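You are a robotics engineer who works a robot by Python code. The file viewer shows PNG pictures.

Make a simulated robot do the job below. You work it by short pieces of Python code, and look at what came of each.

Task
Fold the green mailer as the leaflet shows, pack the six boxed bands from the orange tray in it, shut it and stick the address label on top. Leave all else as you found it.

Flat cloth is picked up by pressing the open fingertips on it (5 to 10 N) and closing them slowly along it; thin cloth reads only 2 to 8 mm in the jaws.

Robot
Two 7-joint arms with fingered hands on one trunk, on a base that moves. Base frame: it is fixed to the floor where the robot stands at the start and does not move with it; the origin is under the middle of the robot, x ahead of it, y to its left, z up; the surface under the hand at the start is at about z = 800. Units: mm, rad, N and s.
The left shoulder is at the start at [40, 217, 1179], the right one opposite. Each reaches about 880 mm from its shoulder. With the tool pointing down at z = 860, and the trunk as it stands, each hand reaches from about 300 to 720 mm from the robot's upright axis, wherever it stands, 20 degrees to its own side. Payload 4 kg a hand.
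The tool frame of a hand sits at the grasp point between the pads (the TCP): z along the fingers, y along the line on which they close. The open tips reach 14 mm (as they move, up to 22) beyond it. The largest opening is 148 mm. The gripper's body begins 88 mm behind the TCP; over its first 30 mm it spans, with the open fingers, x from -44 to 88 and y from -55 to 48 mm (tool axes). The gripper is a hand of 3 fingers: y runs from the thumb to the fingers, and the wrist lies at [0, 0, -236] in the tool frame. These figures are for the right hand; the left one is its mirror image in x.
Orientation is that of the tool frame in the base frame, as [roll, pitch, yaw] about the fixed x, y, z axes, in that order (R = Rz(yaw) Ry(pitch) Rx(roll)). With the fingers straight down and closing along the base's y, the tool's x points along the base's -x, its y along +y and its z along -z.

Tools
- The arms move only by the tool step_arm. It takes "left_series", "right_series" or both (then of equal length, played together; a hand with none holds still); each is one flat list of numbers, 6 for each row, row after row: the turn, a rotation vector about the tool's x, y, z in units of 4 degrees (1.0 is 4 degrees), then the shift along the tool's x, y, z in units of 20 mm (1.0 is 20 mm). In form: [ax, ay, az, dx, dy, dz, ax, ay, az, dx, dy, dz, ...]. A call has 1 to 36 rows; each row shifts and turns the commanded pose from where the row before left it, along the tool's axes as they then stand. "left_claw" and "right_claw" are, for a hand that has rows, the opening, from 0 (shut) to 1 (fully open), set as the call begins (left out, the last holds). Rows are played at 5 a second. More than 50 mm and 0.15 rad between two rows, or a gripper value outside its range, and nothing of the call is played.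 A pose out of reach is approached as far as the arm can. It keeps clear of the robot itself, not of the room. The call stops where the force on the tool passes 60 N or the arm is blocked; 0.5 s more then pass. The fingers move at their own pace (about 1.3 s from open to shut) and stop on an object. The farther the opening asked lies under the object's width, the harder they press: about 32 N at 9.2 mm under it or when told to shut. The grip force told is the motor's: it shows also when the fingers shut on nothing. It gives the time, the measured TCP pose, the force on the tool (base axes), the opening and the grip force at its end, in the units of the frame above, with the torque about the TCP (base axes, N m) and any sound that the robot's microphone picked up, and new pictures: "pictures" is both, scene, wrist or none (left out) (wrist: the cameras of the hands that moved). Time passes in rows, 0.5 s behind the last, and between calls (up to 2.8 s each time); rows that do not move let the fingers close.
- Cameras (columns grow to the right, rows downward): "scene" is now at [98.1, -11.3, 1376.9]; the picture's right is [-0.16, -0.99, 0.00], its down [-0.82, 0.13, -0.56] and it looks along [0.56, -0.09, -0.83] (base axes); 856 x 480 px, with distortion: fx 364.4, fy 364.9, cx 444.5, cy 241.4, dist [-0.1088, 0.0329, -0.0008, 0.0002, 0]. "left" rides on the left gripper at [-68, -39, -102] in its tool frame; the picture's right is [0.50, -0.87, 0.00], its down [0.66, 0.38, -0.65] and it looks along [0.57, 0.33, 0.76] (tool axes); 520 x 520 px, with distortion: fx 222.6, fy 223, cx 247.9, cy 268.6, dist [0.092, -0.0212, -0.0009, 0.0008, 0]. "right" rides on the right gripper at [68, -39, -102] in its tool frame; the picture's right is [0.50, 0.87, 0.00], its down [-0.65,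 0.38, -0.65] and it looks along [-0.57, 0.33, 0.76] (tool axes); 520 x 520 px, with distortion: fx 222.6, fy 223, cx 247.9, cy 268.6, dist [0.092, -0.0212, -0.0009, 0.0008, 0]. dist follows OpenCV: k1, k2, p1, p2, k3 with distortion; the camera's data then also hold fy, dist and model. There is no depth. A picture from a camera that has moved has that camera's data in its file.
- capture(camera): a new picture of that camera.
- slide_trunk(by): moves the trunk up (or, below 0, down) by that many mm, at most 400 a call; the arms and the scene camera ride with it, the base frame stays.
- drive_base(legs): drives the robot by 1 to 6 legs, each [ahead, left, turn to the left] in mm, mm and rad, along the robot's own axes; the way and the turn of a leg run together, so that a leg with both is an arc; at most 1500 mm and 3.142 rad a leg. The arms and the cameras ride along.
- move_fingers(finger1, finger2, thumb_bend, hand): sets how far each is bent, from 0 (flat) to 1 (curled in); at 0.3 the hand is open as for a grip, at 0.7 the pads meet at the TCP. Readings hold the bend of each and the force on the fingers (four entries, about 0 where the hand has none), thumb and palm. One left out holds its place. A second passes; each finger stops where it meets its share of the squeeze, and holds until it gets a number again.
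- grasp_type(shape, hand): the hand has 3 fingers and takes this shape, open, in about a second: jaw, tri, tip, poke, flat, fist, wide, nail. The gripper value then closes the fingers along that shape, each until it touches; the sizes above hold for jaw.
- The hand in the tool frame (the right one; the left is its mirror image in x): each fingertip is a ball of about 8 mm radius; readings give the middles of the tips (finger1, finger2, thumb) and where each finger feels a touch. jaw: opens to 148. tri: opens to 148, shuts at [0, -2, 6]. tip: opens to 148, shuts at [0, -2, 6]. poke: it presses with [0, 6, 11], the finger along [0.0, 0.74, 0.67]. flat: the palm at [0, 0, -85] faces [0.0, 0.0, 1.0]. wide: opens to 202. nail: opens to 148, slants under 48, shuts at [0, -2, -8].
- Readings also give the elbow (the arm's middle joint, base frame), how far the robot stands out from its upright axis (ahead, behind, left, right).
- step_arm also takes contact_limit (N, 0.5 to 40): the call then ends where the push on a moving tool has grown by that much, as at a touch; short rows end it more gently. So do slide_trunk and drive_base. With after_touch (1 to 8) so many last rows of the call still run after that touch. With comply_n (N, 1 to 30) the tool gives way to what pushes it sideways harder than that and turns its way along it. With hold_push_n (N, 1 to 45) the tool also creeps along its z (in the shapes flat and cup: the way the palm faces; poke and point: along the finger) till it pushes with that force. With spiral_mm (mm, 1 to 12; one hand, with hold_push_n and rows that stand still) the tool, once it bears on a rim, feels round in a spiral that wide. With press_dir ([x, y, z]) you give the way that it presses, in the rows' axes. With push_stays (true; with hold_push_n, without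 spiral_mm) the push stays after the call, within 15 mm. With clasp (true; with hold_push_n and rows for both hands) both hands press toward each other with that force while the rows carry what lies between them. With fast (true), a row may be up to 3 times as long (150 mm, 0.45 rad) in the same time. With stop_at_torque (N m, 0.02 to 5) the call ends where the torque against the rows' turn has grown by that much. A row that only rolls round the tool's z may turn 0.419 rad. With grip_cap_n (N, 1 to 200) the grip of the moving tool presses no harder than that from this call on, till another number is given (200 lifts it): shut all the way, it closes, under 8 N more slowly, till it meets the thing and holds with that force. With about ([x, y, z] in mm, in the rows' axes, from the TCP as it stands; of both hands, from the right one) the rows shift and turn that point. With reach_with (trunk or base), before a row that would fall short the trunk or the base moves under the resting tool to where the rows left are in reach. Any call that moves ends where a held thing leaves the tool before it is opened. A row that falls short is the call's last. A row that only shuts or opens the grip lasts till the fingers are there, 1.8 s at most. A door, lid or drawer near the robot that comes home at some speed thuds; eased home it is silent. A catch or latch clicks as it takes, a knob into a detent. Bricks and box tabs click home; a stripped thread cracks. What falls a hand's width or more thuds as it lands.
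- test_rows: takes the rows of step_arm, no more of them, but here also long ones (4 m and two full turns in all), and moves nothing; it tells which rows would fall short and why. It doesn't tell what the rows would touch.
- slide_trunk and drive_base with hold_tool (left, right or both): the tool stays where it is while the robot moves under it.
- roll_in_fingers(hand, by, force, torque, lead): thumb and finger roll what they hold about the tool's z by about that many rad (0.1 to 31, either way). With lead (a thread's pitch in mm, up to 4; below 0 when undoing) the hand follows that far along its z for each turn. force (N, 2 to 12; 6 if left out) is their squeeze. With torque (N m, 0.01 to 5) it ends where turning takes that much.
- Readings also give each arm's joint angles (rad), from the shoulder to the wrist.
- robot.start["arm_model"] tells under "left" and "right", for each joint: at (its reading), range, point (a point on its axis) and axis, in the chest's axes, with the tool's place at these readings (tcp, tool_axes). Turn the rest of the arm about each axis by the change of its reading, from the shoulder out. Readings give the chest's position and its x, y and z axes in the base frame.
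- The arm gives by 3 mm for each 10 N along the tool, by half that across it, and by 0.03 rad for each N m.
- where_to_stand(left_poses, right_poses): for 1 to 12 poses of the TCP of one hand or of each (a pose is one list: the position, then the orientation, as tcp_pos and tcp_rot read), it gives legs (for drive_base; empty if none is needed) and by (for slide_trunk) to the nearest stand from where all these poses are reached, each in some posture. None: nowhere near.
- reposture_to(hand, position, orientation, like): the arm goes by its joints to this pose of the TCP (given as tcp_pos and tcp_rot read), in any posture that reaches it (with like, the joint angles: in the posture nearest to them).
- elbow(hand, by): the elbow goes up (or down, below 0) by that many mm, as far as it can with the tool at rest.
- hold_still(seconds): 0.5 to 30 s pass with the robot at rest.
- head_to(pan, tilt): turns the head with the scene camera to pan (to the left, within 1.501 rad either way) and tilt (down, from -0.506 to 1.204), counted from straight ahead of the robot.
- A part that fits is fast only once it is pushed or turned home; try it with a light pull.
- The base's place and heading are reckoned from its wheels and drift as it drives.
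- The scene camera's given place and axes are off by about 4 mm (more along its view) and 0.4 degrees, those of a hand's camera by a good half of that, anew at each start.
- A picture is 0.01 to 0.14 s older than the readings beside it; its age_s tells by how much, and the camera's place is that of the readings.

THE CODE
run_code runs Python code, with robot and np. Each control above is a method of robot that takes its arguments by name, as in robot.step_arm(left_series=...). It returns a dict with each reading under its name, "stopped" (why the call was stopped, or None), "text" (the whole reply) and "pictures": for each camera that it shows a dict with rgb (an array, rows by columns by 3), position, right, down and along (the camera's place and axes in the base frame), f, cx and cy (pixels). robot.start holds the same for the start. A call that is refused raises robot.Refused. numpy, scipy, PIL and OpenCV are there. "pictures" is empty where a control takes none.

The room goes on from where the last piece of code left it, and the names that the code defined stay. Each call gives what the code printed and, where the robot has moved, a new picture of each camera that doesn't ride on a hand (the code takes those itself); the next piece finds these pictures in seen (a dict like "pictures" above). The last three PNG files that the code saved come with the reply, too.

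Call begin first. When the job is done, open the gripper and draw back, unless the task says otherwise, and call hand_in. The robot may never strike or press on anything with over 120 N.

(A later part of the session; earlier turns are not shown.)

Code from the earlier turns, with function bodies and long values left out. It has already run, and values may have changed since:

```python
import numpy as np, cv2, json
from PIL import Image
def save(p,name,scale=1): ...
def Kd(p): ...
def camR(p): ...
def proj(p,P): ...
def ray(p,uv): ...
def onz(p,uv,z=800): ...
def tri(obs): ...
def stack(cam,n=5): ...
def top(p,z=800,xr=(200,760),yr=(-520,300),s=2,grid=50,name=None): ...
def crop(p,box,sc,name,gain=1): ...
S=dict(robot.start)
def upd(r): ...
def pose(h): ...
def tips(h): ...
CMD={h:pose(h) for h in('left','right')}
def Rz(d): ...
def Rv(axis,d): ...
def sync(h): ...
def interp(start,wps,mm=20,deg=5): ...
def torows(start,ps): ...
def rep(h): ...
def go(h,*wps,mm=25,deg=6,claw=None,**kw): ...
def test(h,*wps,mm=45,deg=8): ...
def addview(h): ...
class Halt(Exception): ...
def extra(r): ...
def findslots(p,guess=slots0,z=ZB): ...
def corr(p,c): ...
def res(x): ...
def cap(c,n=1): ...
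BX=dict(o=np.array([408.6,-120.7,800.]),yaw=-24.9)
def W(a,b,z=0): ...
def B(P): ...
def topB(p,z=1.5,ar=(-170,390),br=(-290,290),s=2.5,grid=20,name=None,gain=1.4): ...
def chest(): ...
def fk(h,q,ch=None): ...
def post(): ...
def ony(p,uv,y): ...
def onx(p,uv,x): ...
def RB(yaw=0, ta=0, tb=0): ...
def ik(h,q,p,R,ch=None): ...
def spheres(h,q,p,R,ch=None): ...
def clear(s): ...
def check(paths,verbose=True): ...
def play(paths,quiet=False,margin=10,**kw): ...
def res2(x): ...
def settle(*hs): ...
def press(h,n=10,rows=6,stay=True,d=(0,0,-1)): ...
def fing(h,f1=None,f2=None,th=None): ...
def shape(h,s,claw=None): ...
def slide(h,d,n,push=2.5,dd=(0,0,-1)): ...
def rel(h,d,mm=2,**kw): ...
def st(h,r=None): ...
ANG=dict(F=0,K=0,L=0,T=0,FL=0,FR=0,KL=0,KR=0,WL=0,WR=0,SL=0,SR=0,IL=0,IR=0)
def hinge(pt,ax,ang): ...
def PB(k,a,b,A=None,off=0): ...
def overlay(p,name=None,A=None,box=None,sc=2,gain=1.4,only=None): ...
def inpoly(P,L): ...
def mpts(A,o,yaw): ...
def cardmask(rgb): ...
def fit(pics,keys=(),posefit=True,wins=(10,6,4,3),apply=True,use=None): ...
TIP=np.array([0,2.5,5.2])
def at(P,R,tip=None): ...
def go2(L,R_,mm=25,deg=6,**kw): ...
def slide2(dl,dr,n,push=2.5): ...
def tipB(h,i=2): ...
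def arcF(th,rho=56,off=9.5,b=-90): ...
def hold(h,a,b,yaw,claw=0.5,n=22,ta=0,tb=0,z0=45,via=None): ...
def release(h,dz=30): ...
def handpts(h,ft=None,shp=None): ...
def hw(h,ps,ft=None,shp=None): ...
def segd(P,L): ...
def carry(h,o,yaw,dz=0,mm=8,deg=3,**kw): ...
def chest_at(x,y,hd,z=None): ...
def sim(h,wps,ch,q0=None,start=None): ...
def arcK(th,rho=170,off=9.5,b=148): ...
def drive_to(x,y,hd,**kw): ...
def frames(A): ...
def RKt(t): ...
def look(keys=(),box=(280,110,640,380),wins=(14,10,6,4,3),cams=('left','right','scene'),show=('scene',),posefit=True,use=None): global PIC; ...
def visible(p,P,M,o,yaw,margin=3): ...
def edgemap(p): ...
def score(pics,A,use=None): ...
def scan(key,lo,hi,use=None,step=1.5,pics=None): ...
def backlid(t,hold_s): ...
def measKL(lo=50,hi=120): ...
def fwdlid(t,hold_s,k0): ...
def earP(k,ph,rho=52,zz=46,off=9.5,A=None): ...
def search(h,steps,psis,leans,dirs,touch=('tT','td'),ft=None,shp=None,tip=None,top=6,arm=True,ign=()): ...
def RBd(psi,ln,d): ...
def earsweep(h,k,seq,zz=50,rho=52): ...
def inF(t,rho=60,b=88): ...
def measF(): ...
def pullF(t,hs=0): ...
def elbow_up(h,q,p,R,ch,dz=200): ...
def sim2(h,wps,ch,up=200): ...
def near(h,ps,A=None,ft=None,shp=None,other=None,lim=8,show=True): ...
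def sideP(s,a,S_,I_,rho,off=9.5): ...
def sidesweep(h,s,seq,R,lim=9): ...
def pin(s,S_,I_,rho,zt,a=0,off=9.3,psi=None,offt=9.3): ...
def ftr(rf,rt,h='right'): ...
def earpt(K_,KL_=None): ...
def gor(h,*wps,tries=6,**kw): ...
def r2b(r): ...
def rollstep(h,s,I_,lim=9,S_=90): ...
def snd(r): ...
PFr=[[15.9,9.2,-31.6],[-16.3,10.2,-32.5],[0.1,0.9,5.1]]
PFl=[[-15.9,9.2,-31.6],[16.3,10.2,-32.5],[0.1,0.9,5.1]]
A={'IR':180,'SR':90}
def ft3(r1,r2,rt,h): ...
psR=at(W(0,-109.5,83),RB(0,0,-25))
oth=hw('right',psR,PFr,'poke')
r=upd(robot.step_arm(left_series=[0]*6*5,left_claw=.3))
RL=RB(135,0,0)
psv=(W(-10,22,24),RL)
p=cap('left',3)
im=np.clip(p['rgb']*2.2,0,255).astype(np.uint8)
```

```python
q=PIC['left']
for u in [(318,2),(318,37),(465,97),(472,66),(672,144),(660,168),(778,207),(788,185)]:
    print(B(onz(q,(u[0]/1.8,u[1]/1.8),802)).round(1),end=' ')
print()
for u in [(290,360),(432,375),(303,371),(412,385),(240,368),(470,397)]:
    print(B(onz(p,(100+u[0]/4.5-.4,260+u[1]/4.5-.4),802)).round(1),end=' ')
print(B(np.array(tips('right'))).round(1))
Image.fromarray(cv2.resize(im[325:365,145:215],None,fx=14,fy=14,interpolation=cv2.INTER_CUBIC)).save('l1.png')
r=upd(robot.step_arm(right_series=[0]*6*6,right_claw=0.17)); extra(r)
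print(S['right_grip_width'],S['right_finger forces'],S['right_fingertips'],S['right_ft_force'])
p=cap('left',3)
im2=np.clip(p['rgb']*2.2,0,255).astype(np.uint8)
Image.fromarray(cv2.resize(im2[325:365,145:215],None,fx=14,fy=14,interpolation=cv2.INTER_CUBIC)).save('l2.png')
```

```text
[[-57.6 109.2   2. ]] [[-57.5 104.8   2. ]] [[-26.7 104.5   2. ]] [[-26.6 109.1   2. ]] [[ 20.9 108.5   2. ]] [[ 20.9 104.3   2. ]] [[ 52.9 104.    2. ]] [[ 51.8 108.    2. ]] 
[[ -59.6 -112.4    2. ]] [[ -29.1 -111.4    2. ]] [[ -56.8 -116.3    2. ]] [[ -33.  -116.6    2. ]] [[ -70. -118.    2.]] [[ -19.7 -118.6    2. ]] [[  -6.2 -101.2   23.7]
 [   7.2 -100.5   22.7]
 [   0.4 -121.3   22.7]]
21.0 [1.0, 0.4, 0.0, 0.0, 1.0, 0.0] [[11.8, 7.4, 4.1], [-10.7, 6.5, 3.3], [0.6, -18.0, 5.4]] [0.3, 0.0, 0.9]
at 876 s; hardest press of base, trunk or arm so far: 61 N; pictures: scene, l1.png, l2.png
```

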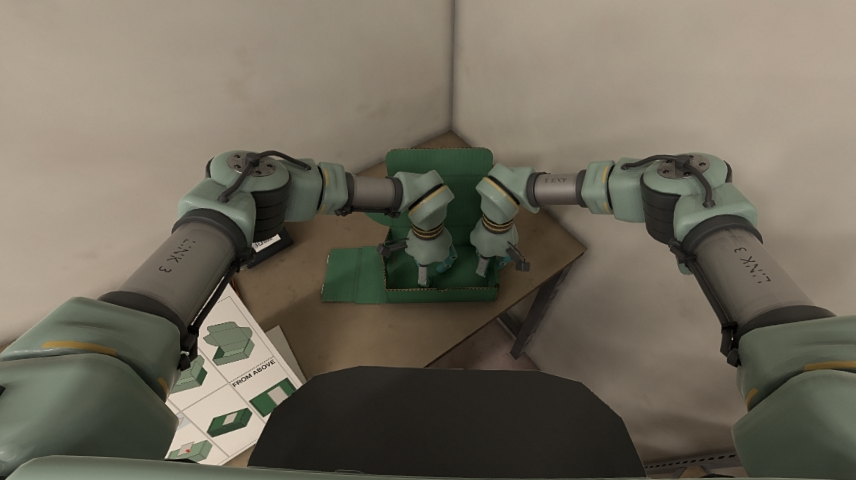

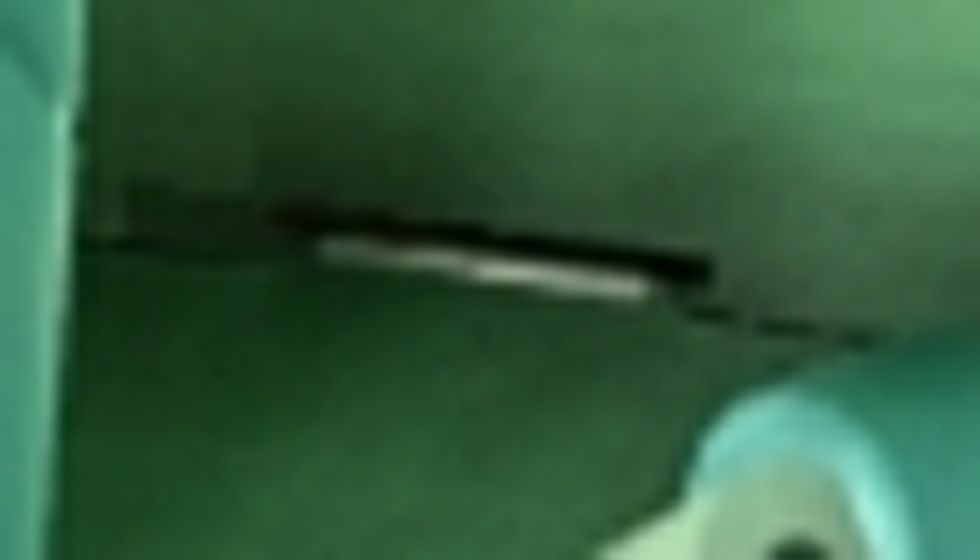

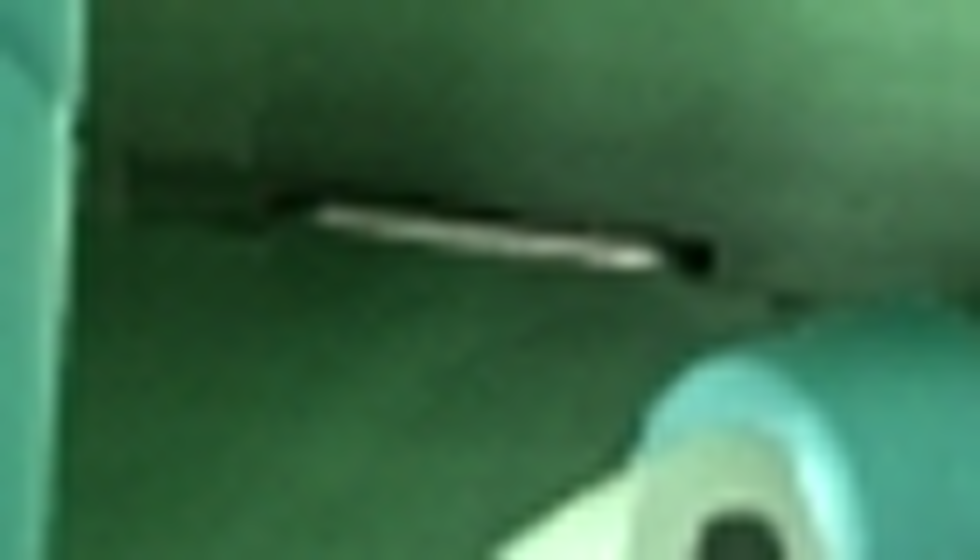

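```python
r=upd(robot.step_arm(right_series=[0]*6*6,right_claw=0.45)); extra(r); print(S['right_finger forces'])
gor('left',(W(-10,45,30),RB(120,0,0)),mm=10,quiet=True)
sync('right'); gor('right',(W(0,-108,55),None),mm=6,quiet=True); print(S['right_finger forces'])
gor('right',(W(0,-108,115),None),mm=10,quiet=True)
shape('right','poke')
RP=RB(0,0,-22)
gor('right',at(W(10,-110,102),RP),mm=10,quiet=True); settle('right')
ANG.update(IR=150,K=85)
look(('K','F','SR','IR'),show=('scene','left','right'),wins=(12,8,5,3))
```

```text
[0.1, 0.4, 0.0, 0.0, 0.1, 0.0]
[0.0, 0.2, 0.1, 0.0, 0.1, 0.1]
right [[14.5, 9.6, -29.9], [-14.9, 9.5, -28.7], [0.2, 5.0, 5.7]]
fit [ 368.8 -215.9  -34.1] {'K': 84.6, 'F': 87.0, 'SR': 85.5, 'IR': 135.6} n 1469 med 0.52
at 886 s; hardest press of base, trunk or arm so far: 61 N; pictures: scene, scene_o.png, left_o.png, right_o.png
```

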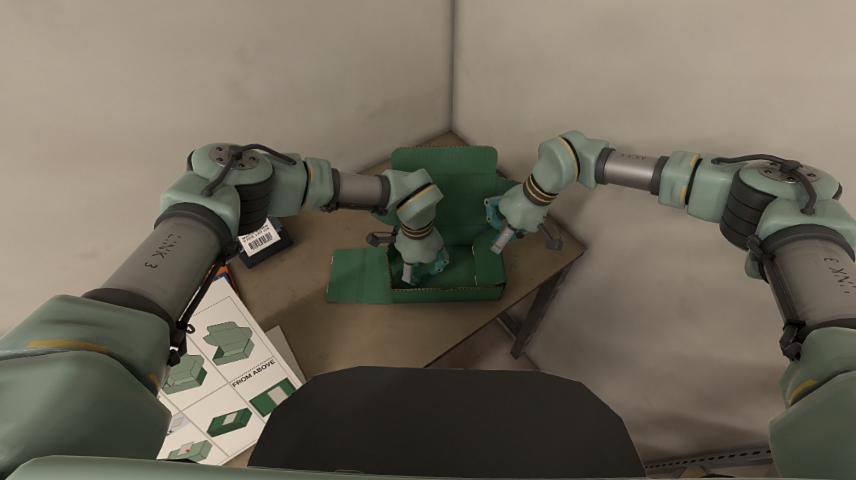

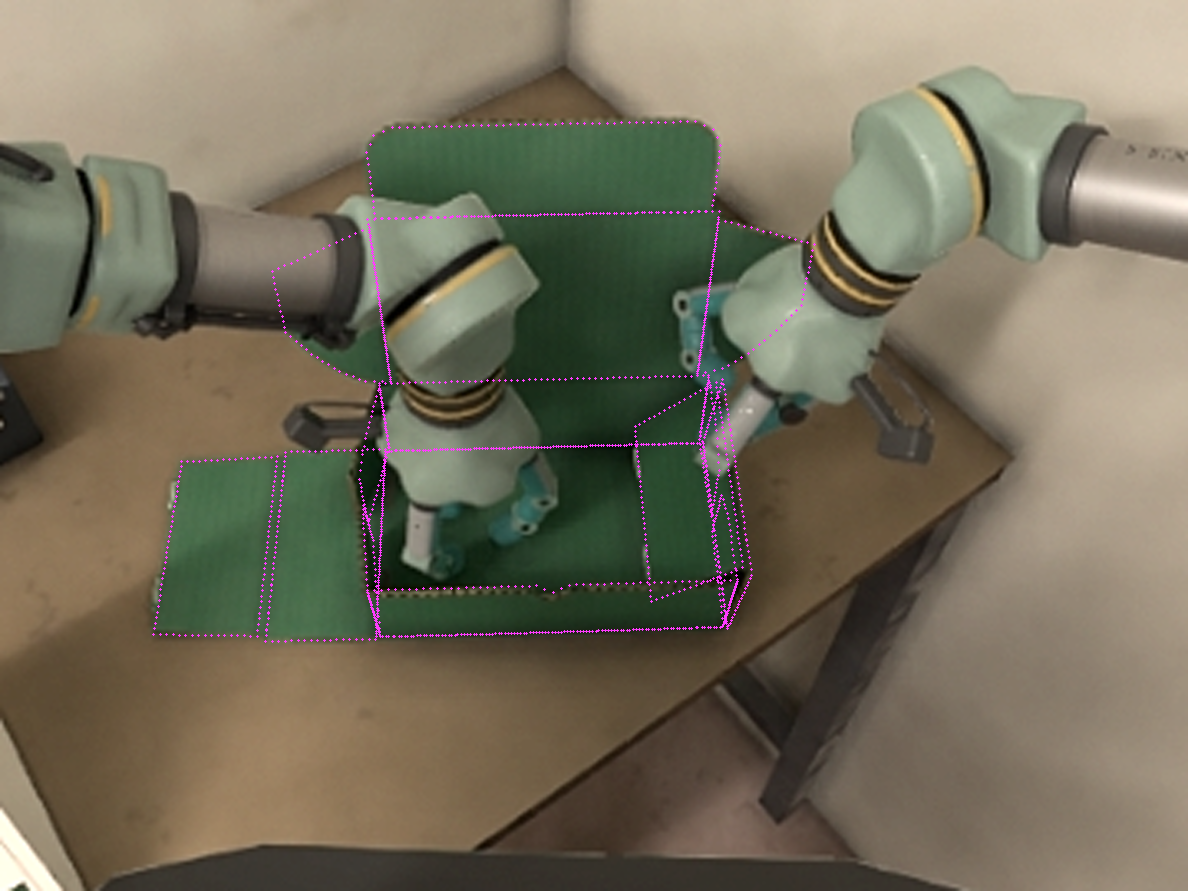

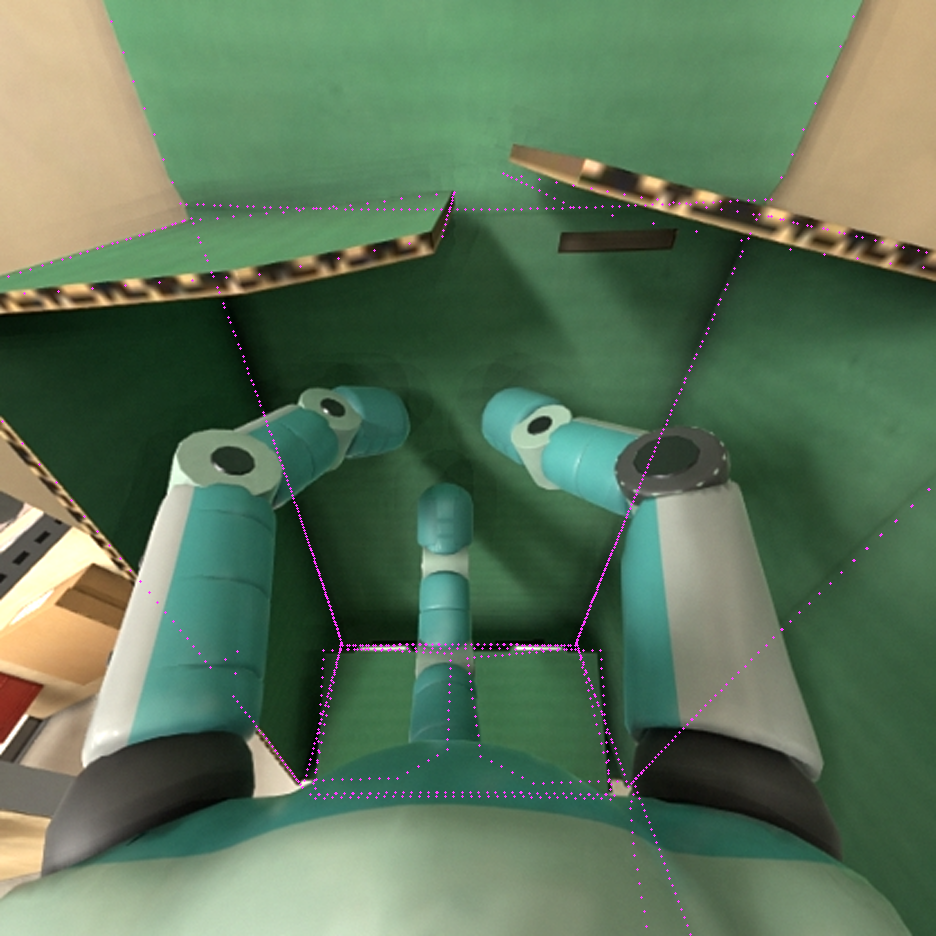

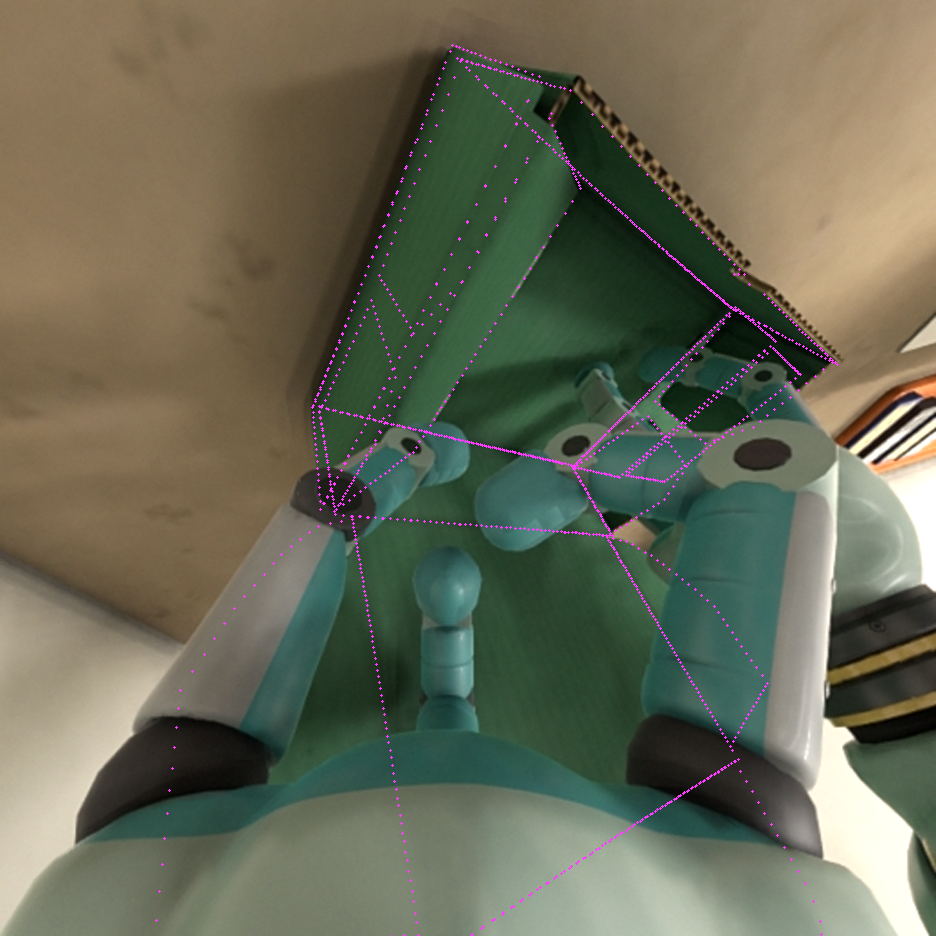

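```python
E=PB('IR',10,-194); print(E)
gor('right',at(W(10,E[1]-1,E[2]+16),RP),mm=5,quiet=True); settle('right')
r=gor('right',at(W(10,E[1]-1,E[2]+2),RP),mm=1.5,contact_limit=2,quiet=True); print(r['stopped'],B(np.array(tips('right')))[2].round(1),S['right_ft_force'])
r=press('right',6,rows=6); print(B(np.array(tips('right')))[2].round(1),S['right_touch'])
d=CMD['right'][1].T@(Rz(BX['yaw'])@np.array([0,1.,0]))/20
r=upd(robot.step_arm(right_series=([0,0,0]+[float(x) for x in d])*5+[0]*6*2,hold_push_n=6,press_dir=[float(x) for x in CMD['right'][1].T@np.array([0,0,-1.])],push_stays=True)); extra(r); sync('right')
print(B(np.array(tips('right')))[2].round(1),S['right_touch'],S['right_ft_force'])
fing('left',.62,.32,.62); fing('left',.62,.32,.62)
ANG['KL']=77
look(('K','F','SR','IR','KL'),show=('left','right'),wins=(8,5,3))
```

```text
[  10.         -115.86415451   75.97161221]
  >> stopped in row 7 (right hand): the force on the tool changed by as much as was asked; the commanded pose now lies on the row's line, as far along as the tool got
stopped in row 7 (right hand): the force on the tool changed by as much as was asked; the commanded pose now lies on the row's line, as far along as the tool got [  10.4 -117.7   86.5] [0.9, -0.3, 1.4]
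r t=891.4 p=[ 310.4 -321.8  891.1] err=[ 0.3 -0.7 -0.5] 0.2deg F=[0.3, 0.0, 6.6] ff=[0.1, 0.0, 0.0, 0.0, 6.7, 0.1] w=0.0 elb=[0.7, -411.1, 1219.5]
[  10.7 -117.6   87.2] [None, None, [3.6, 0.6, 12.4]]
[  11.3 -112.6   85.3] [None, None, [4.2, -2.3, 14.2]] [-0.2, -0.8, 7.0]
left [[-19.9, 11.0, 6.4], [43.7, 25.2, 9.8], [0.0, -22.7, 6.1]]
left [[-19.9, 11.0, 6.4], [67.6, 40.2, 6.3], [0.0, -22.7, 6.1]]
fit [ 368.7 -215.5  -34.2] {'K': 82.0, 'F': 88.2, 'SR': 89.9, 'IR': 136.6, 'KL': 77.0} n 1414 med 0.49
at 896 s; hardest press of base, trunk or arm so far: 61 N; pictures: scene, left_o.png, right_o.png
```

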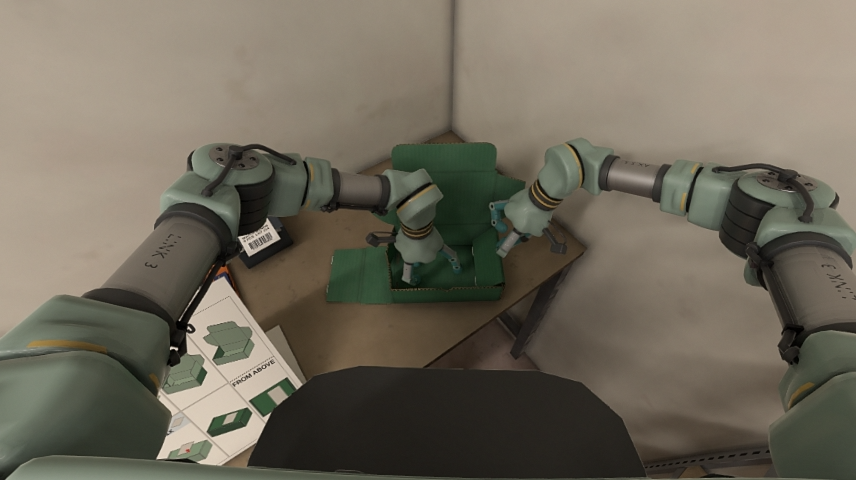

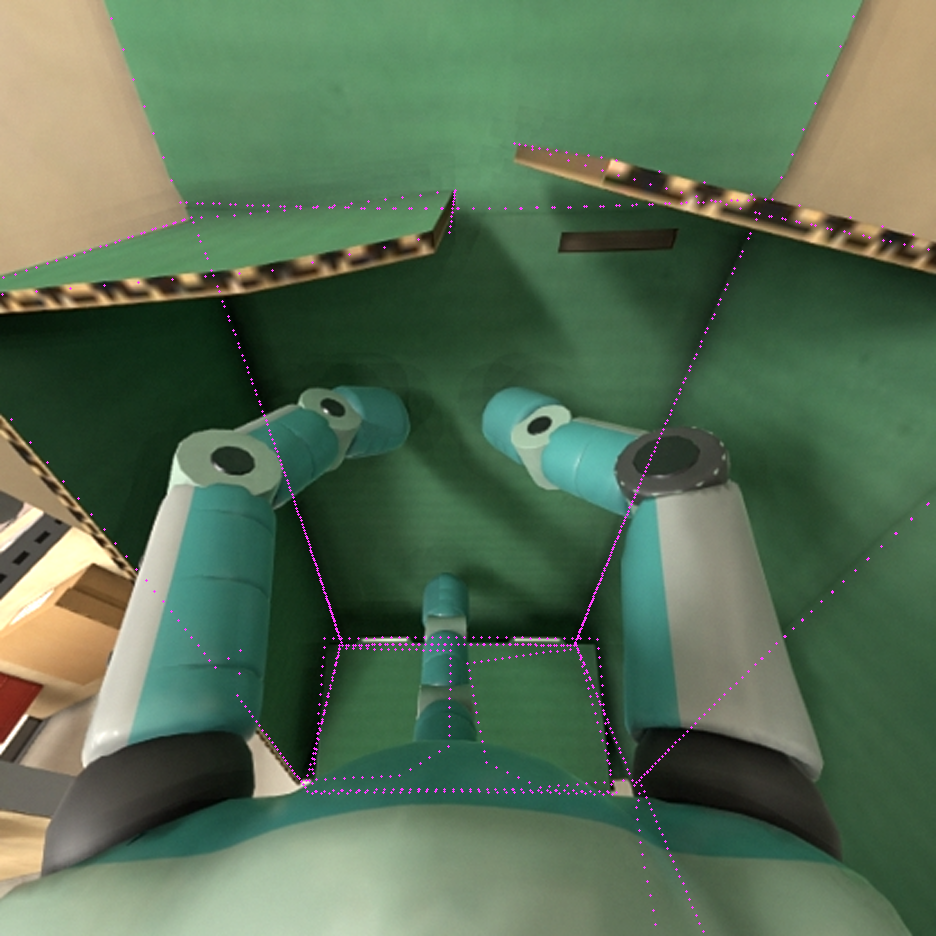

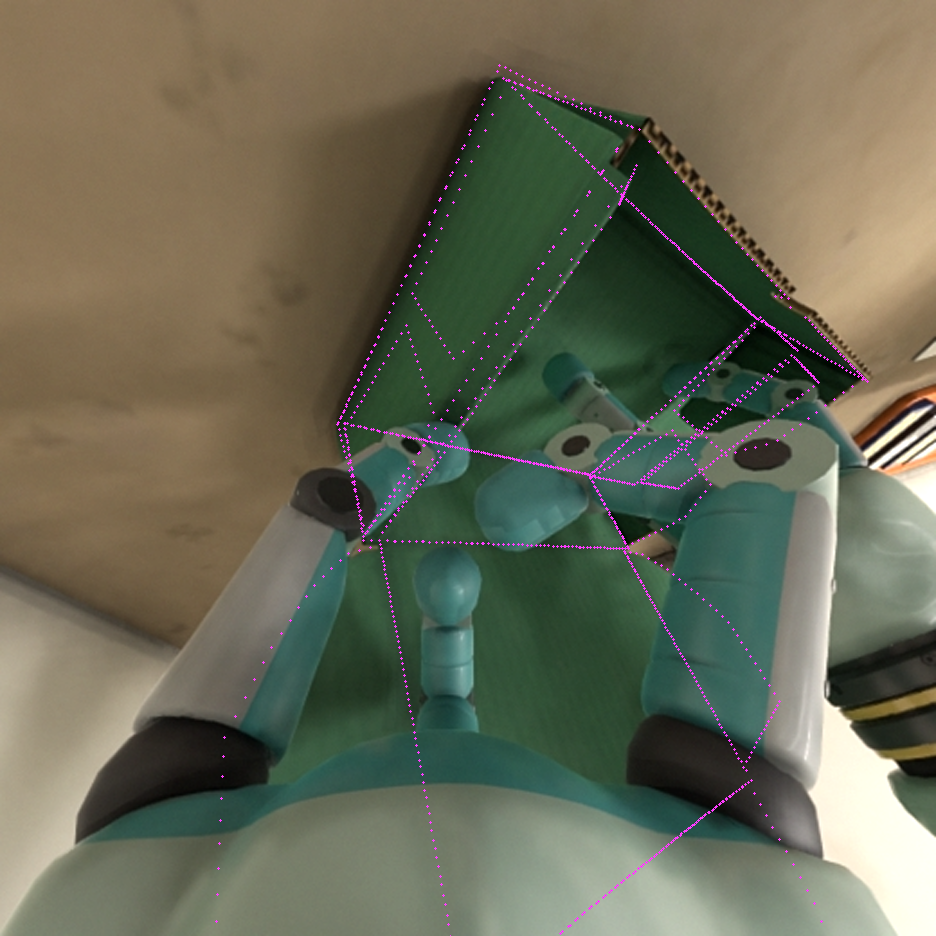

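```python
f2=np.array(S['left_fingertips'][1]); RL=RB(120,0,13)
def lp(I_,rho=41,off=8.5,a=-16): return at(sideP(-1,a,90,I_,rho,off),RL,f2)
for I_ in (137,160,180): near('left',lp(I_),{'IR':I_,'SR':90},lim=8)
gor('left',(CMD['left'][0]+[0,0,25],None),lp(137,off=22),mm=10,quiet=True)
for I_ in (140,150,158,166,172,177,181):
    r=gor('left',lp(I_),mm=3,quiet=True); print(I_,S['left_finger forces'][:2],S['right_ft_force'],B(np.array(tips('right')))[2].round(1),B(np.array(tips('left')))[1].round(1))
    if S['left_finger forces'][1]>6 or snd(r): break
ANG['IR']=I_
look(('K','F','SR'),show=('left','right'),wins=(8,5,3))
```

```text
{'2T-IR': -1, '2d-IR': 4, '1p-F': 6}
{'2T-IR': -1, '2d-IR': 3, '1p-F': 6}
{'2T-IR': -1, '2d-IR': 1, 'tT-base': 2, '1T-base': 2, '2T-FR': 2, '2d-FR': 4, 'tT-table': 4, '1T-table': 4, '2T-SR': 5, '1d-base': 6, '1p-F': 6, 'td-base': 7, '2d-SR': 7, '2m-IR': 7}
140 [0.0, 0.1] [-0.1, -1.0, 7.0] [  11.2 -113.8   85.9] [-15.9 -75.1  50. ]
150 [0.0, 0.8] [0.6, 0.2, 6.1] [  11.1 -113.2   85.7] [-16.5 -80.9  44.3]
158 [0.0, 1.1] [0.7, 0.7, 5.2] [  11.9 -113.1   85.6] [-13.1 -83.4  38.3]
166 [0.0, 3.4] [-1.0, -1.5, 6.0] [  11.9 -113.3   87. ] [-14.3 -90.5  36.8]
172 [0.0, 5.4] [-1.2, -1.1, 4.9] [  11.4 -115.4   86.2] [-16.2 -92.2  35.5]
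177 [0.0, 6.6] [-1.8, -3.1, 6.9] [  11.5 -114.6   85.8] [-14.3 -95.9  34.4]
fit [ 364.1 -217.5  -31.7] {'K': 82.8, 'F': 87.0, 'SR': 91.8} n 1377 med 0.55
at 905 s; hardest press of base, trunk or arm so far: 61 N; pictures: scene, left_o.png, right_o.png
```

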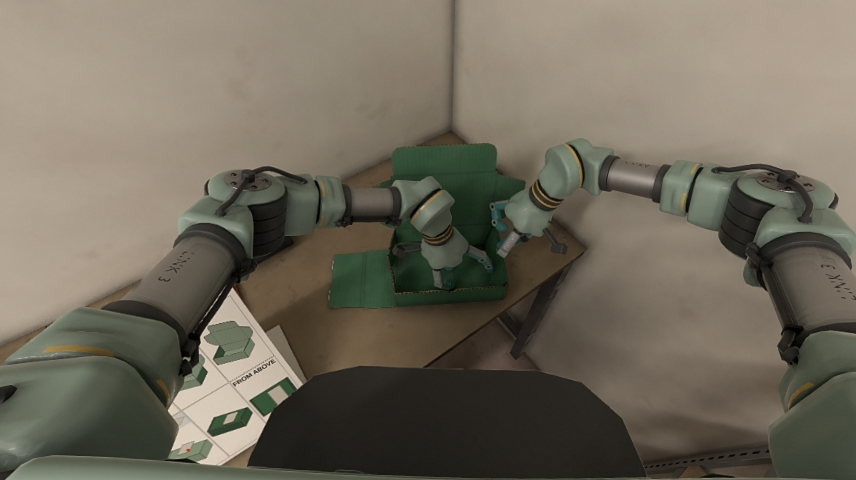

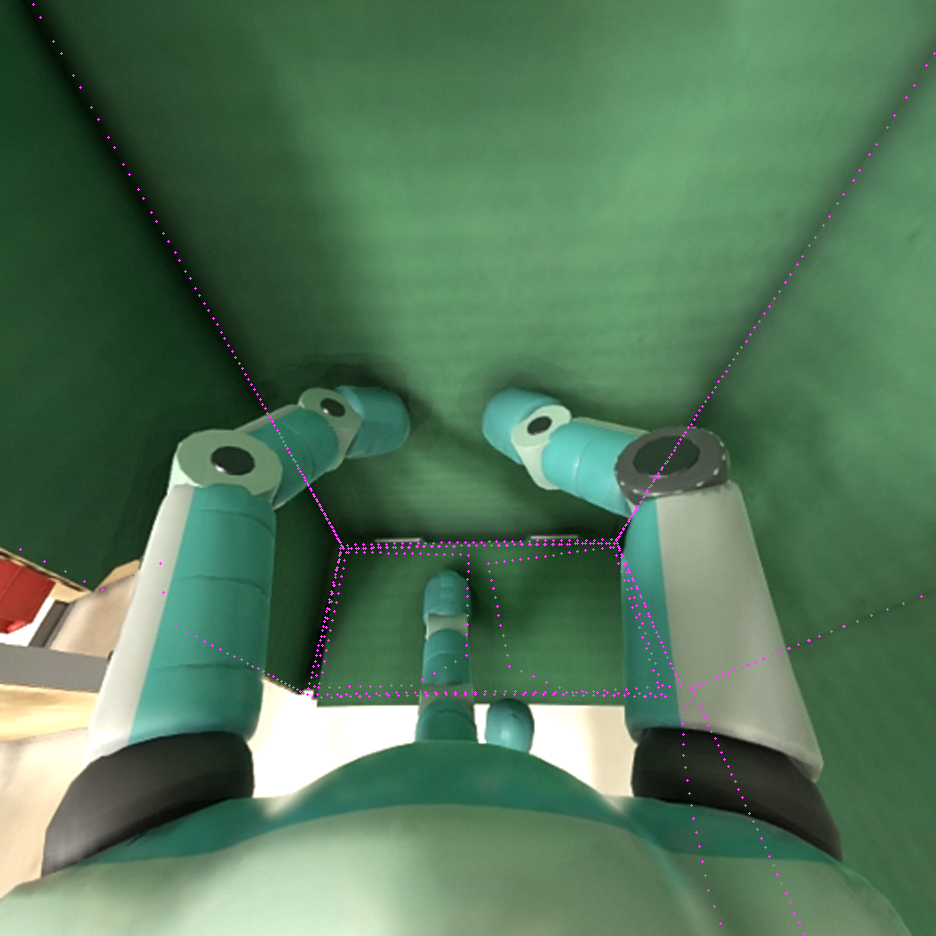

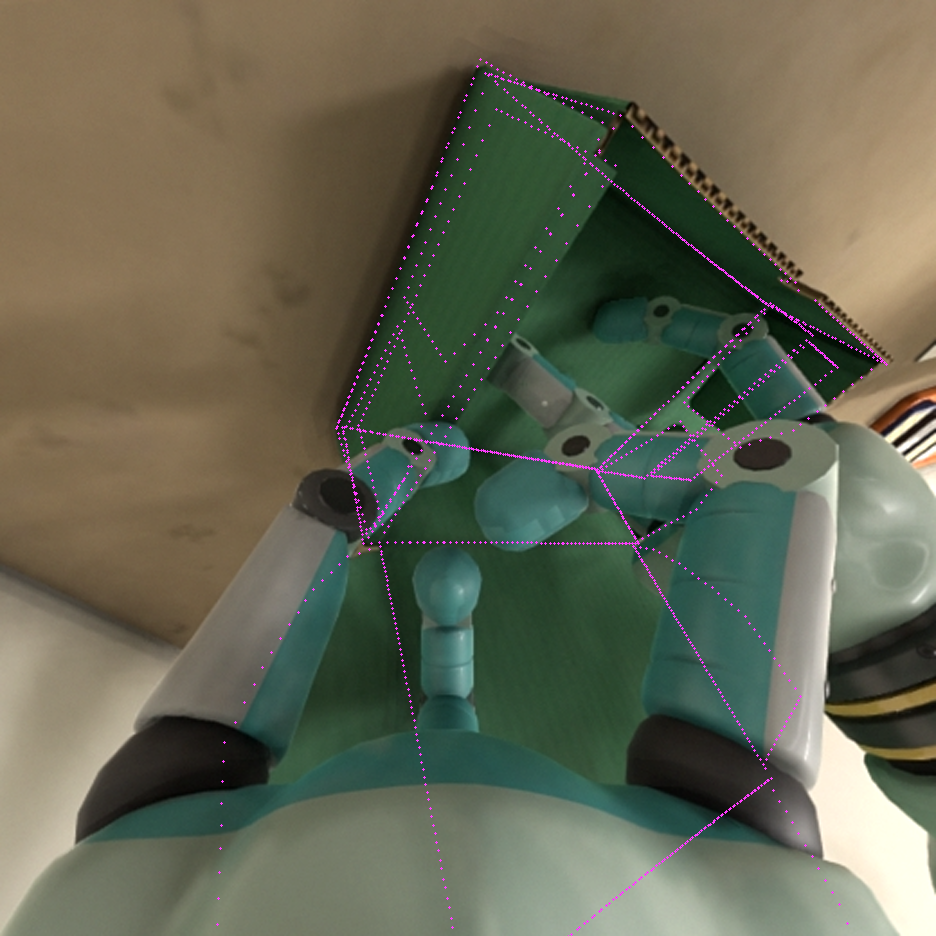

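```python
for I_ in (165,150,137): gor('left',lp(I_,off=12),mm=5,quiet=True)
gor('left',lp(137,off=30),mm=8,quiet=True)
gor('left',(W(-15,0,112),RB(110,0,5)),mm=12,quiet=True)
r=upd(robot.step_arm(left_series=[0]*6*6,left_claw=.35)); extra(r)
RF=RB(90,0,0)
gor('left',(W(-78,0,105),RF),mm=15,quiet=True); settle('left')
ANG['IR']=140
look(('K','F','SR','IR','KL','FL'),show=('scene','left'),wins=(8,5,3))
print(S['right_ft_force'],S['right_tcp_pos'])
```

```text
fit [ 352.7 -226.6  -30.1] {'K': 82.1, 'F': 86.9, 'SR': 101.7, 'IR': 141.6, 'KL': 79.9, 'FL': 79.9} n 1239 med 0.42
[0.2, -0.1, 5.3] [313.7, -317.1, 883.9]
at 916 s; hardest press of base, trunk or arm so far: 61 N; pictures: scene, scene_o.png, left_o.png
```

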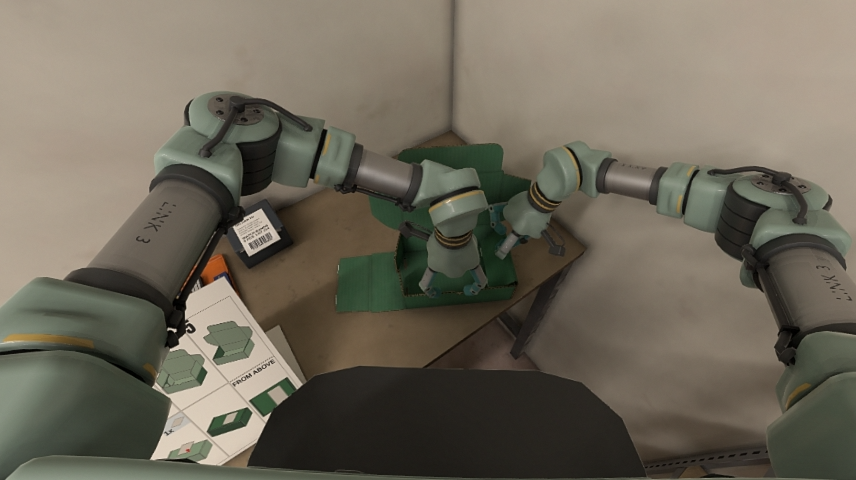

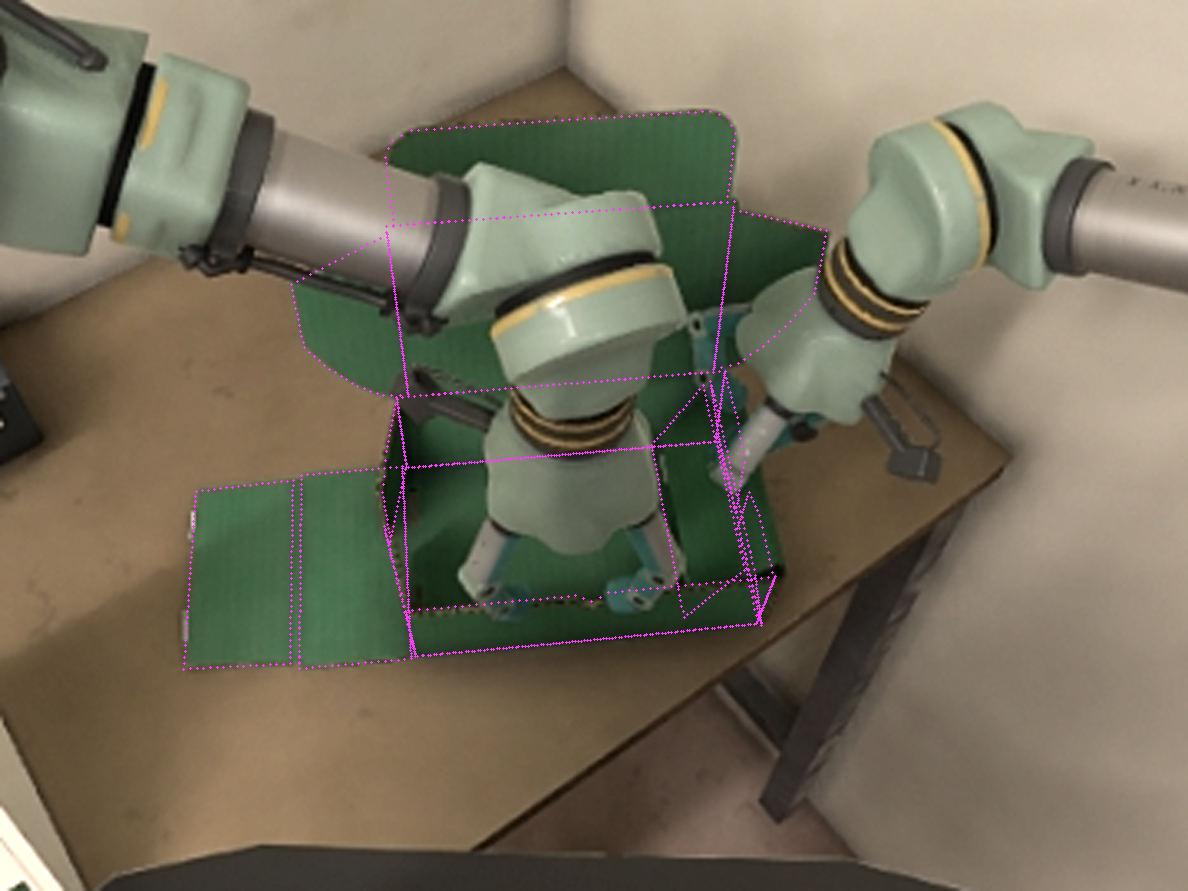

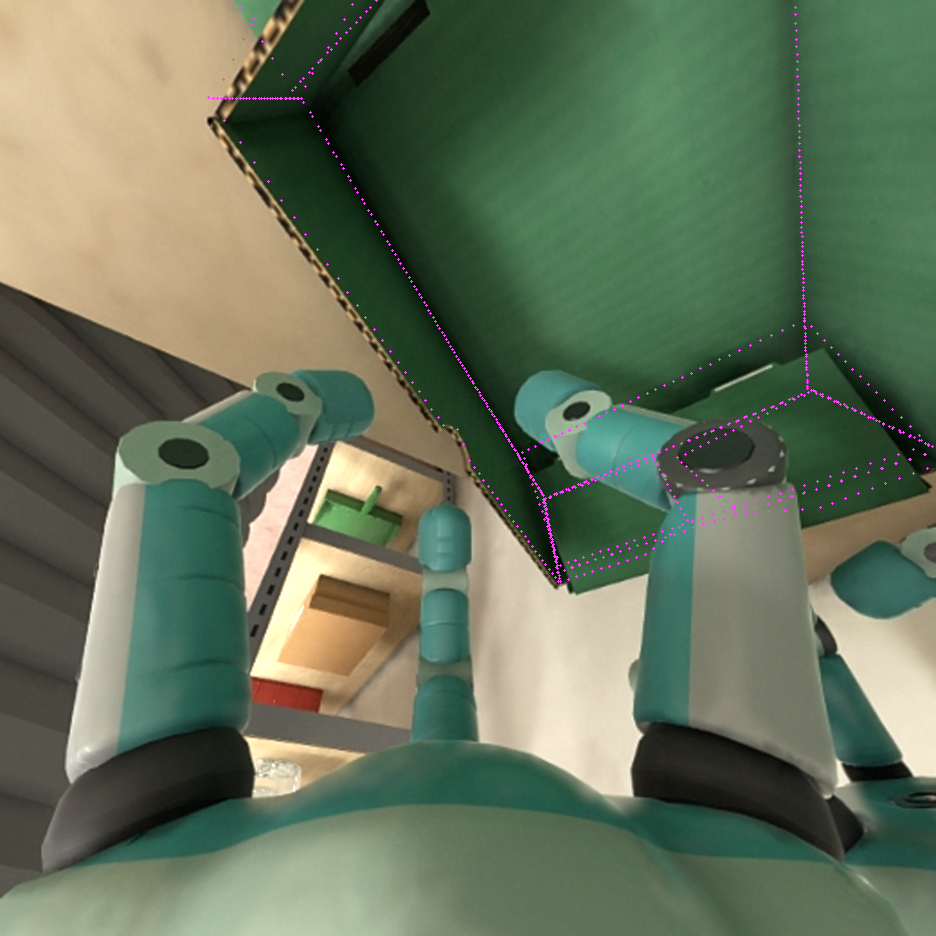

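```python
release('right',30)
ANG.update(SR=86,IR=136)
look(('K','F','SR','IR'),show=('left',),wins=(14,10,6,4,3))
```

```text
r tips [[-5.0, -101.3, 145.1], [27.9, -103.4, 145.8], [11.5, -97.1, 106.9]] F [-0.2  1.4  0.5] None [0.0, 0.1, 0.0]
fit [ 352. -228.  -30.] {'K': 82.1, 'F': 86.4, 'SR': 84.1, 'IR': 132.4} n 1390 med 0.49
at 918 s; hardest press of base, trunk or arm so far: 61 N; pictures: scene, left_o.png
```

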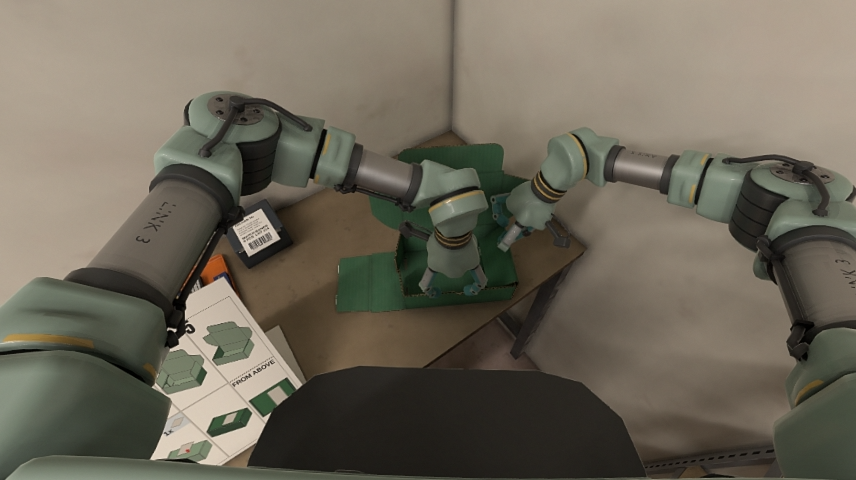

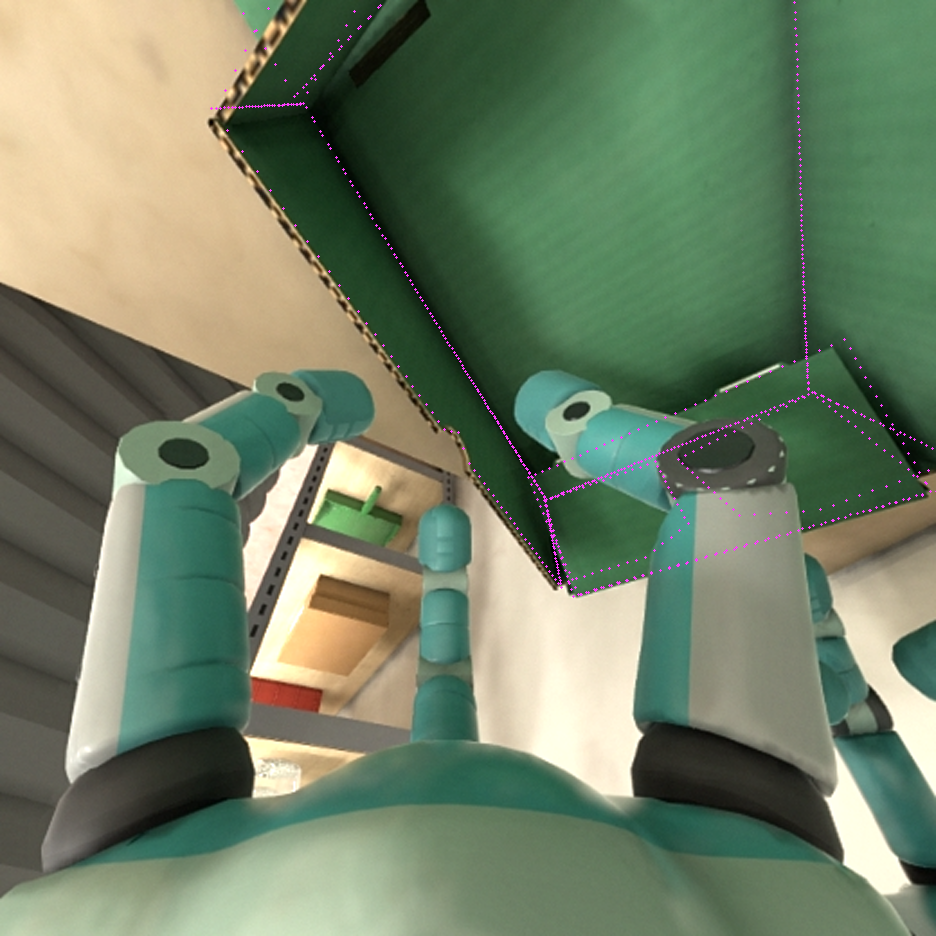

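```python
gor('right',(W(-5,-120,150),RB(0,0,-5)),mm=15,quiet=True)
RF=RB(90,0,0); Pp=PB('F',-74.5-48,68); print(Pp)
near('left',at(W(*Pp),RF,(0,-2,6)),lim=12)
gor('left',at(W(*Pp)+[0,0,48],RF,(0,-2,6)),mm=15,quiet=True); gor('left',at(W(*Pp),RF,(0,-2,6)),mm=10,quiet=True); settle('left')
r=upd(robot.step_arm(left_series=[0]*6*8,left_claw=0,grip_cap_n=16)); extra(r); print(S['left_grip_width'],S['left_finger forces'],S['left_ft_force'])
carry('left',(388,-190),-35.6); settle('left')
look(('K','F','SR','IR'),show=('scene',),wins=(14,10,6,4,3))
```

```text
[-77.5070313   68.          48.90571743]
{'1T-F': 9, '2T-F': 9, '2d-F': 10, '1d-F': 10, '2m-F': 11, '1m-F': 11}
1.3 [0.1, 16.6, 0.0, 0.1, 16.3, 0.0] [0.5, 0.1, 0.0]
l t=928.0 p=[364.1 -87.6 854.8] err=[ 0.1  1.5 -0.3] 0.5deg F=[-0.8, 0.3, -0.7] ff=[0.1, 17.8, 0.0, 0.0, 16.8, 0.0] w=1.1 elb=[447.3, 130.3, 1248.2]
fit [ 382.5 -188.4  -38.9] {'K': 81.7, 'F': 88.6, 'SR': 87.1, 'IR': 132.4} n 1119 med 0.48
at 929 s; hardest press of base, trunk or arm so far: 61 N; pictures: scene, scene_o.png
```

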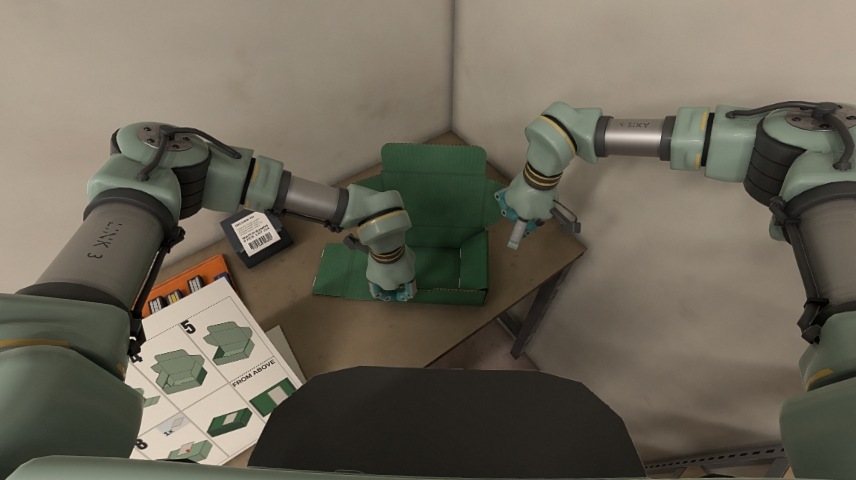

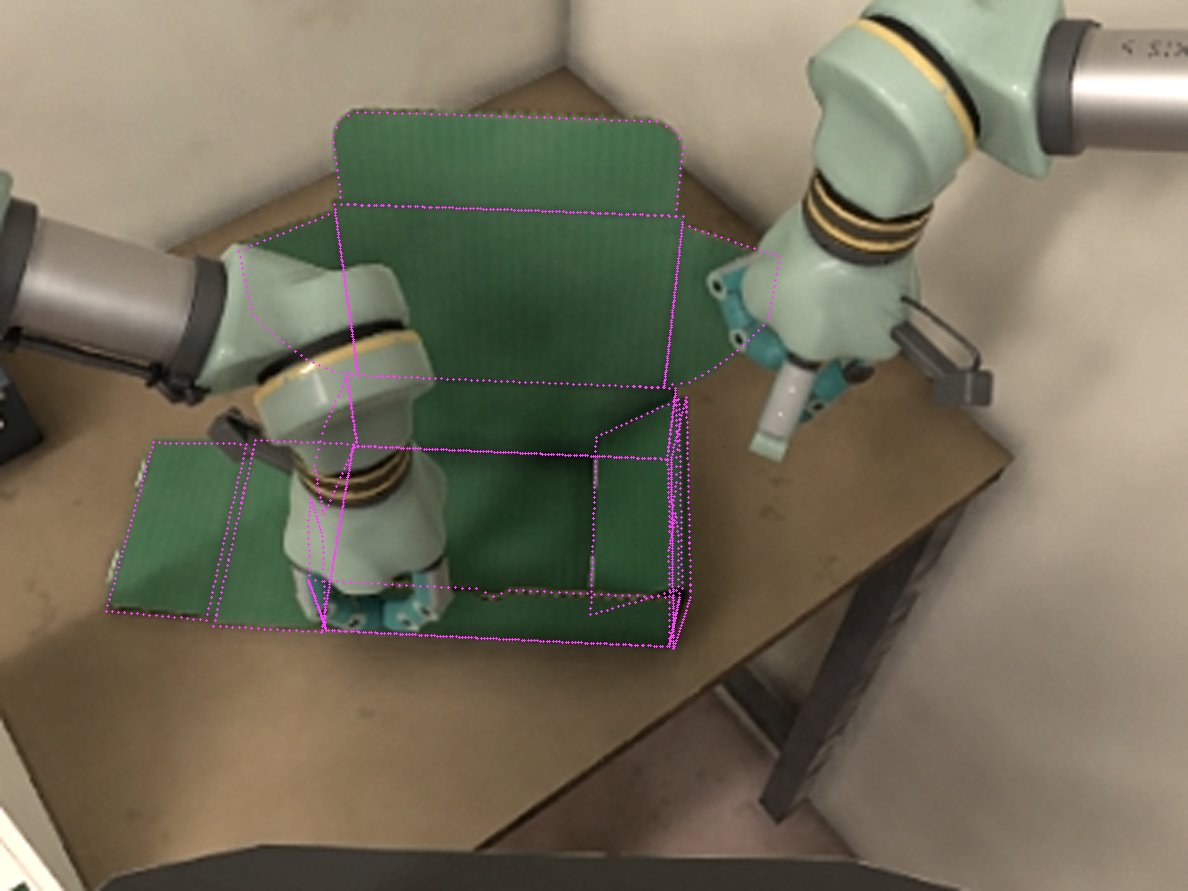

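```python
shape('right','jaw',.3)
for psi in (0,60,30):
  for ab in ((3,-25),(3,-35)):
    print(psi,ab,end=' '); near('right',(W(*ab,16),RB(psi,0,-6)),lim=15)
```

```text
right [[26.5, 15.1, 6.0], [-26.1, 15.5, 6.0], [-0.4, -29.8, 5.2]]
0 (3, -25) {'tm-IR': -10, 'tp-IR': -10, 'tT-base': -3, 'tT-table': -1, '1T-base': 1, '2T-base': 1, 'td-IR': 1, 'td-base': 2, '1T-table': 3, '2T-table': 3, 'td-table': 4, '2d-base': 6, '1d-base': 6, '2d-table': 8, '1d-table': 8}
0 (3, -35) {'tp-IR': -9, 'tm-IR': -4, 'tT-base': -3, 'tT-table': -1, '1T-base': 1, '2T-base': 1, 'td-base': 2, '1T-table': 3, '2T-table': 3, 'td-table': 4, '2d-base': 6, '1d-base': 6, 'td-IR': 6, 'tp-KR': 7, 'tp-FR': 8, '2d-table': 8, '1d-table': 8, 'tp-SR': 11, 'tm-FR': 12, 'tm-KR': 12, 'tp-MR': 12}
60 (3, -25) {'1T-base': -2, 'tT-base': -1, '1T-table': 0, 'tT-table': 1, 'tm-IR': 2, '1m-IR': 2, '2T-base': 3, '1d-base': 3, 'td-base': 4, '2T-table': 5, '1d-table': 5, 'td-table': 6, '2d-base': 8, 'td-IR': 9, '1d-IR': 9, '1p-IR': 10, 'tp-IR': 10, '2d-table': 10}
60 (3, -35) {'tm-IR': -7, '1m-IR': -7, '1T-base': -2, 'tT-base': -1, '1T-table': 0, 'td-IR': 1, 'tT-table': 1, '1d-IR': 2, '2T-base': 3, '1d-base': 3, 'td-base': 4, '1p-IR': 4, 'tp-IR': 4, '2T-table': 5, '1d-table': 5, 'td-table': 6, '2d-base': 8, '2d-table': 10}
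30 (3, -25) {'tm-IR': -10, 'tp-IR': -5, 'tT-base': -2, '1T-base': 0, 'tT-table': 0, 'td-IR': 1, '2T-base': 2, '1T-table': 2, 'td-base': 3, '2T-table': 4, '1d-base': 5, 'td-table': 5, '1d-table': 7, '2d-base': 8, '2d-table': 10, '1p-F': 11}
30 (3, -35) {'tp-IR': -11, 'tm-IR': -9, 'tT-base': -2, '1T-base': 0, 'tT-table': 0, '2T-base': 2, 'td-IR': 2, '1T-table': 2, 'td-base': 3, '2T-table': 4, '1d-base': 5, 'td-table': 5, '1d-table': 7, '2d-base': 8, '2d-table': 10, '1p-F': 11, 'tp-KR': 13, '1m-IR': 13, 'tT-IR': 15}
at 932 s; hardest press of base, trunk or arm so far: 61 N; pictures: scene
```

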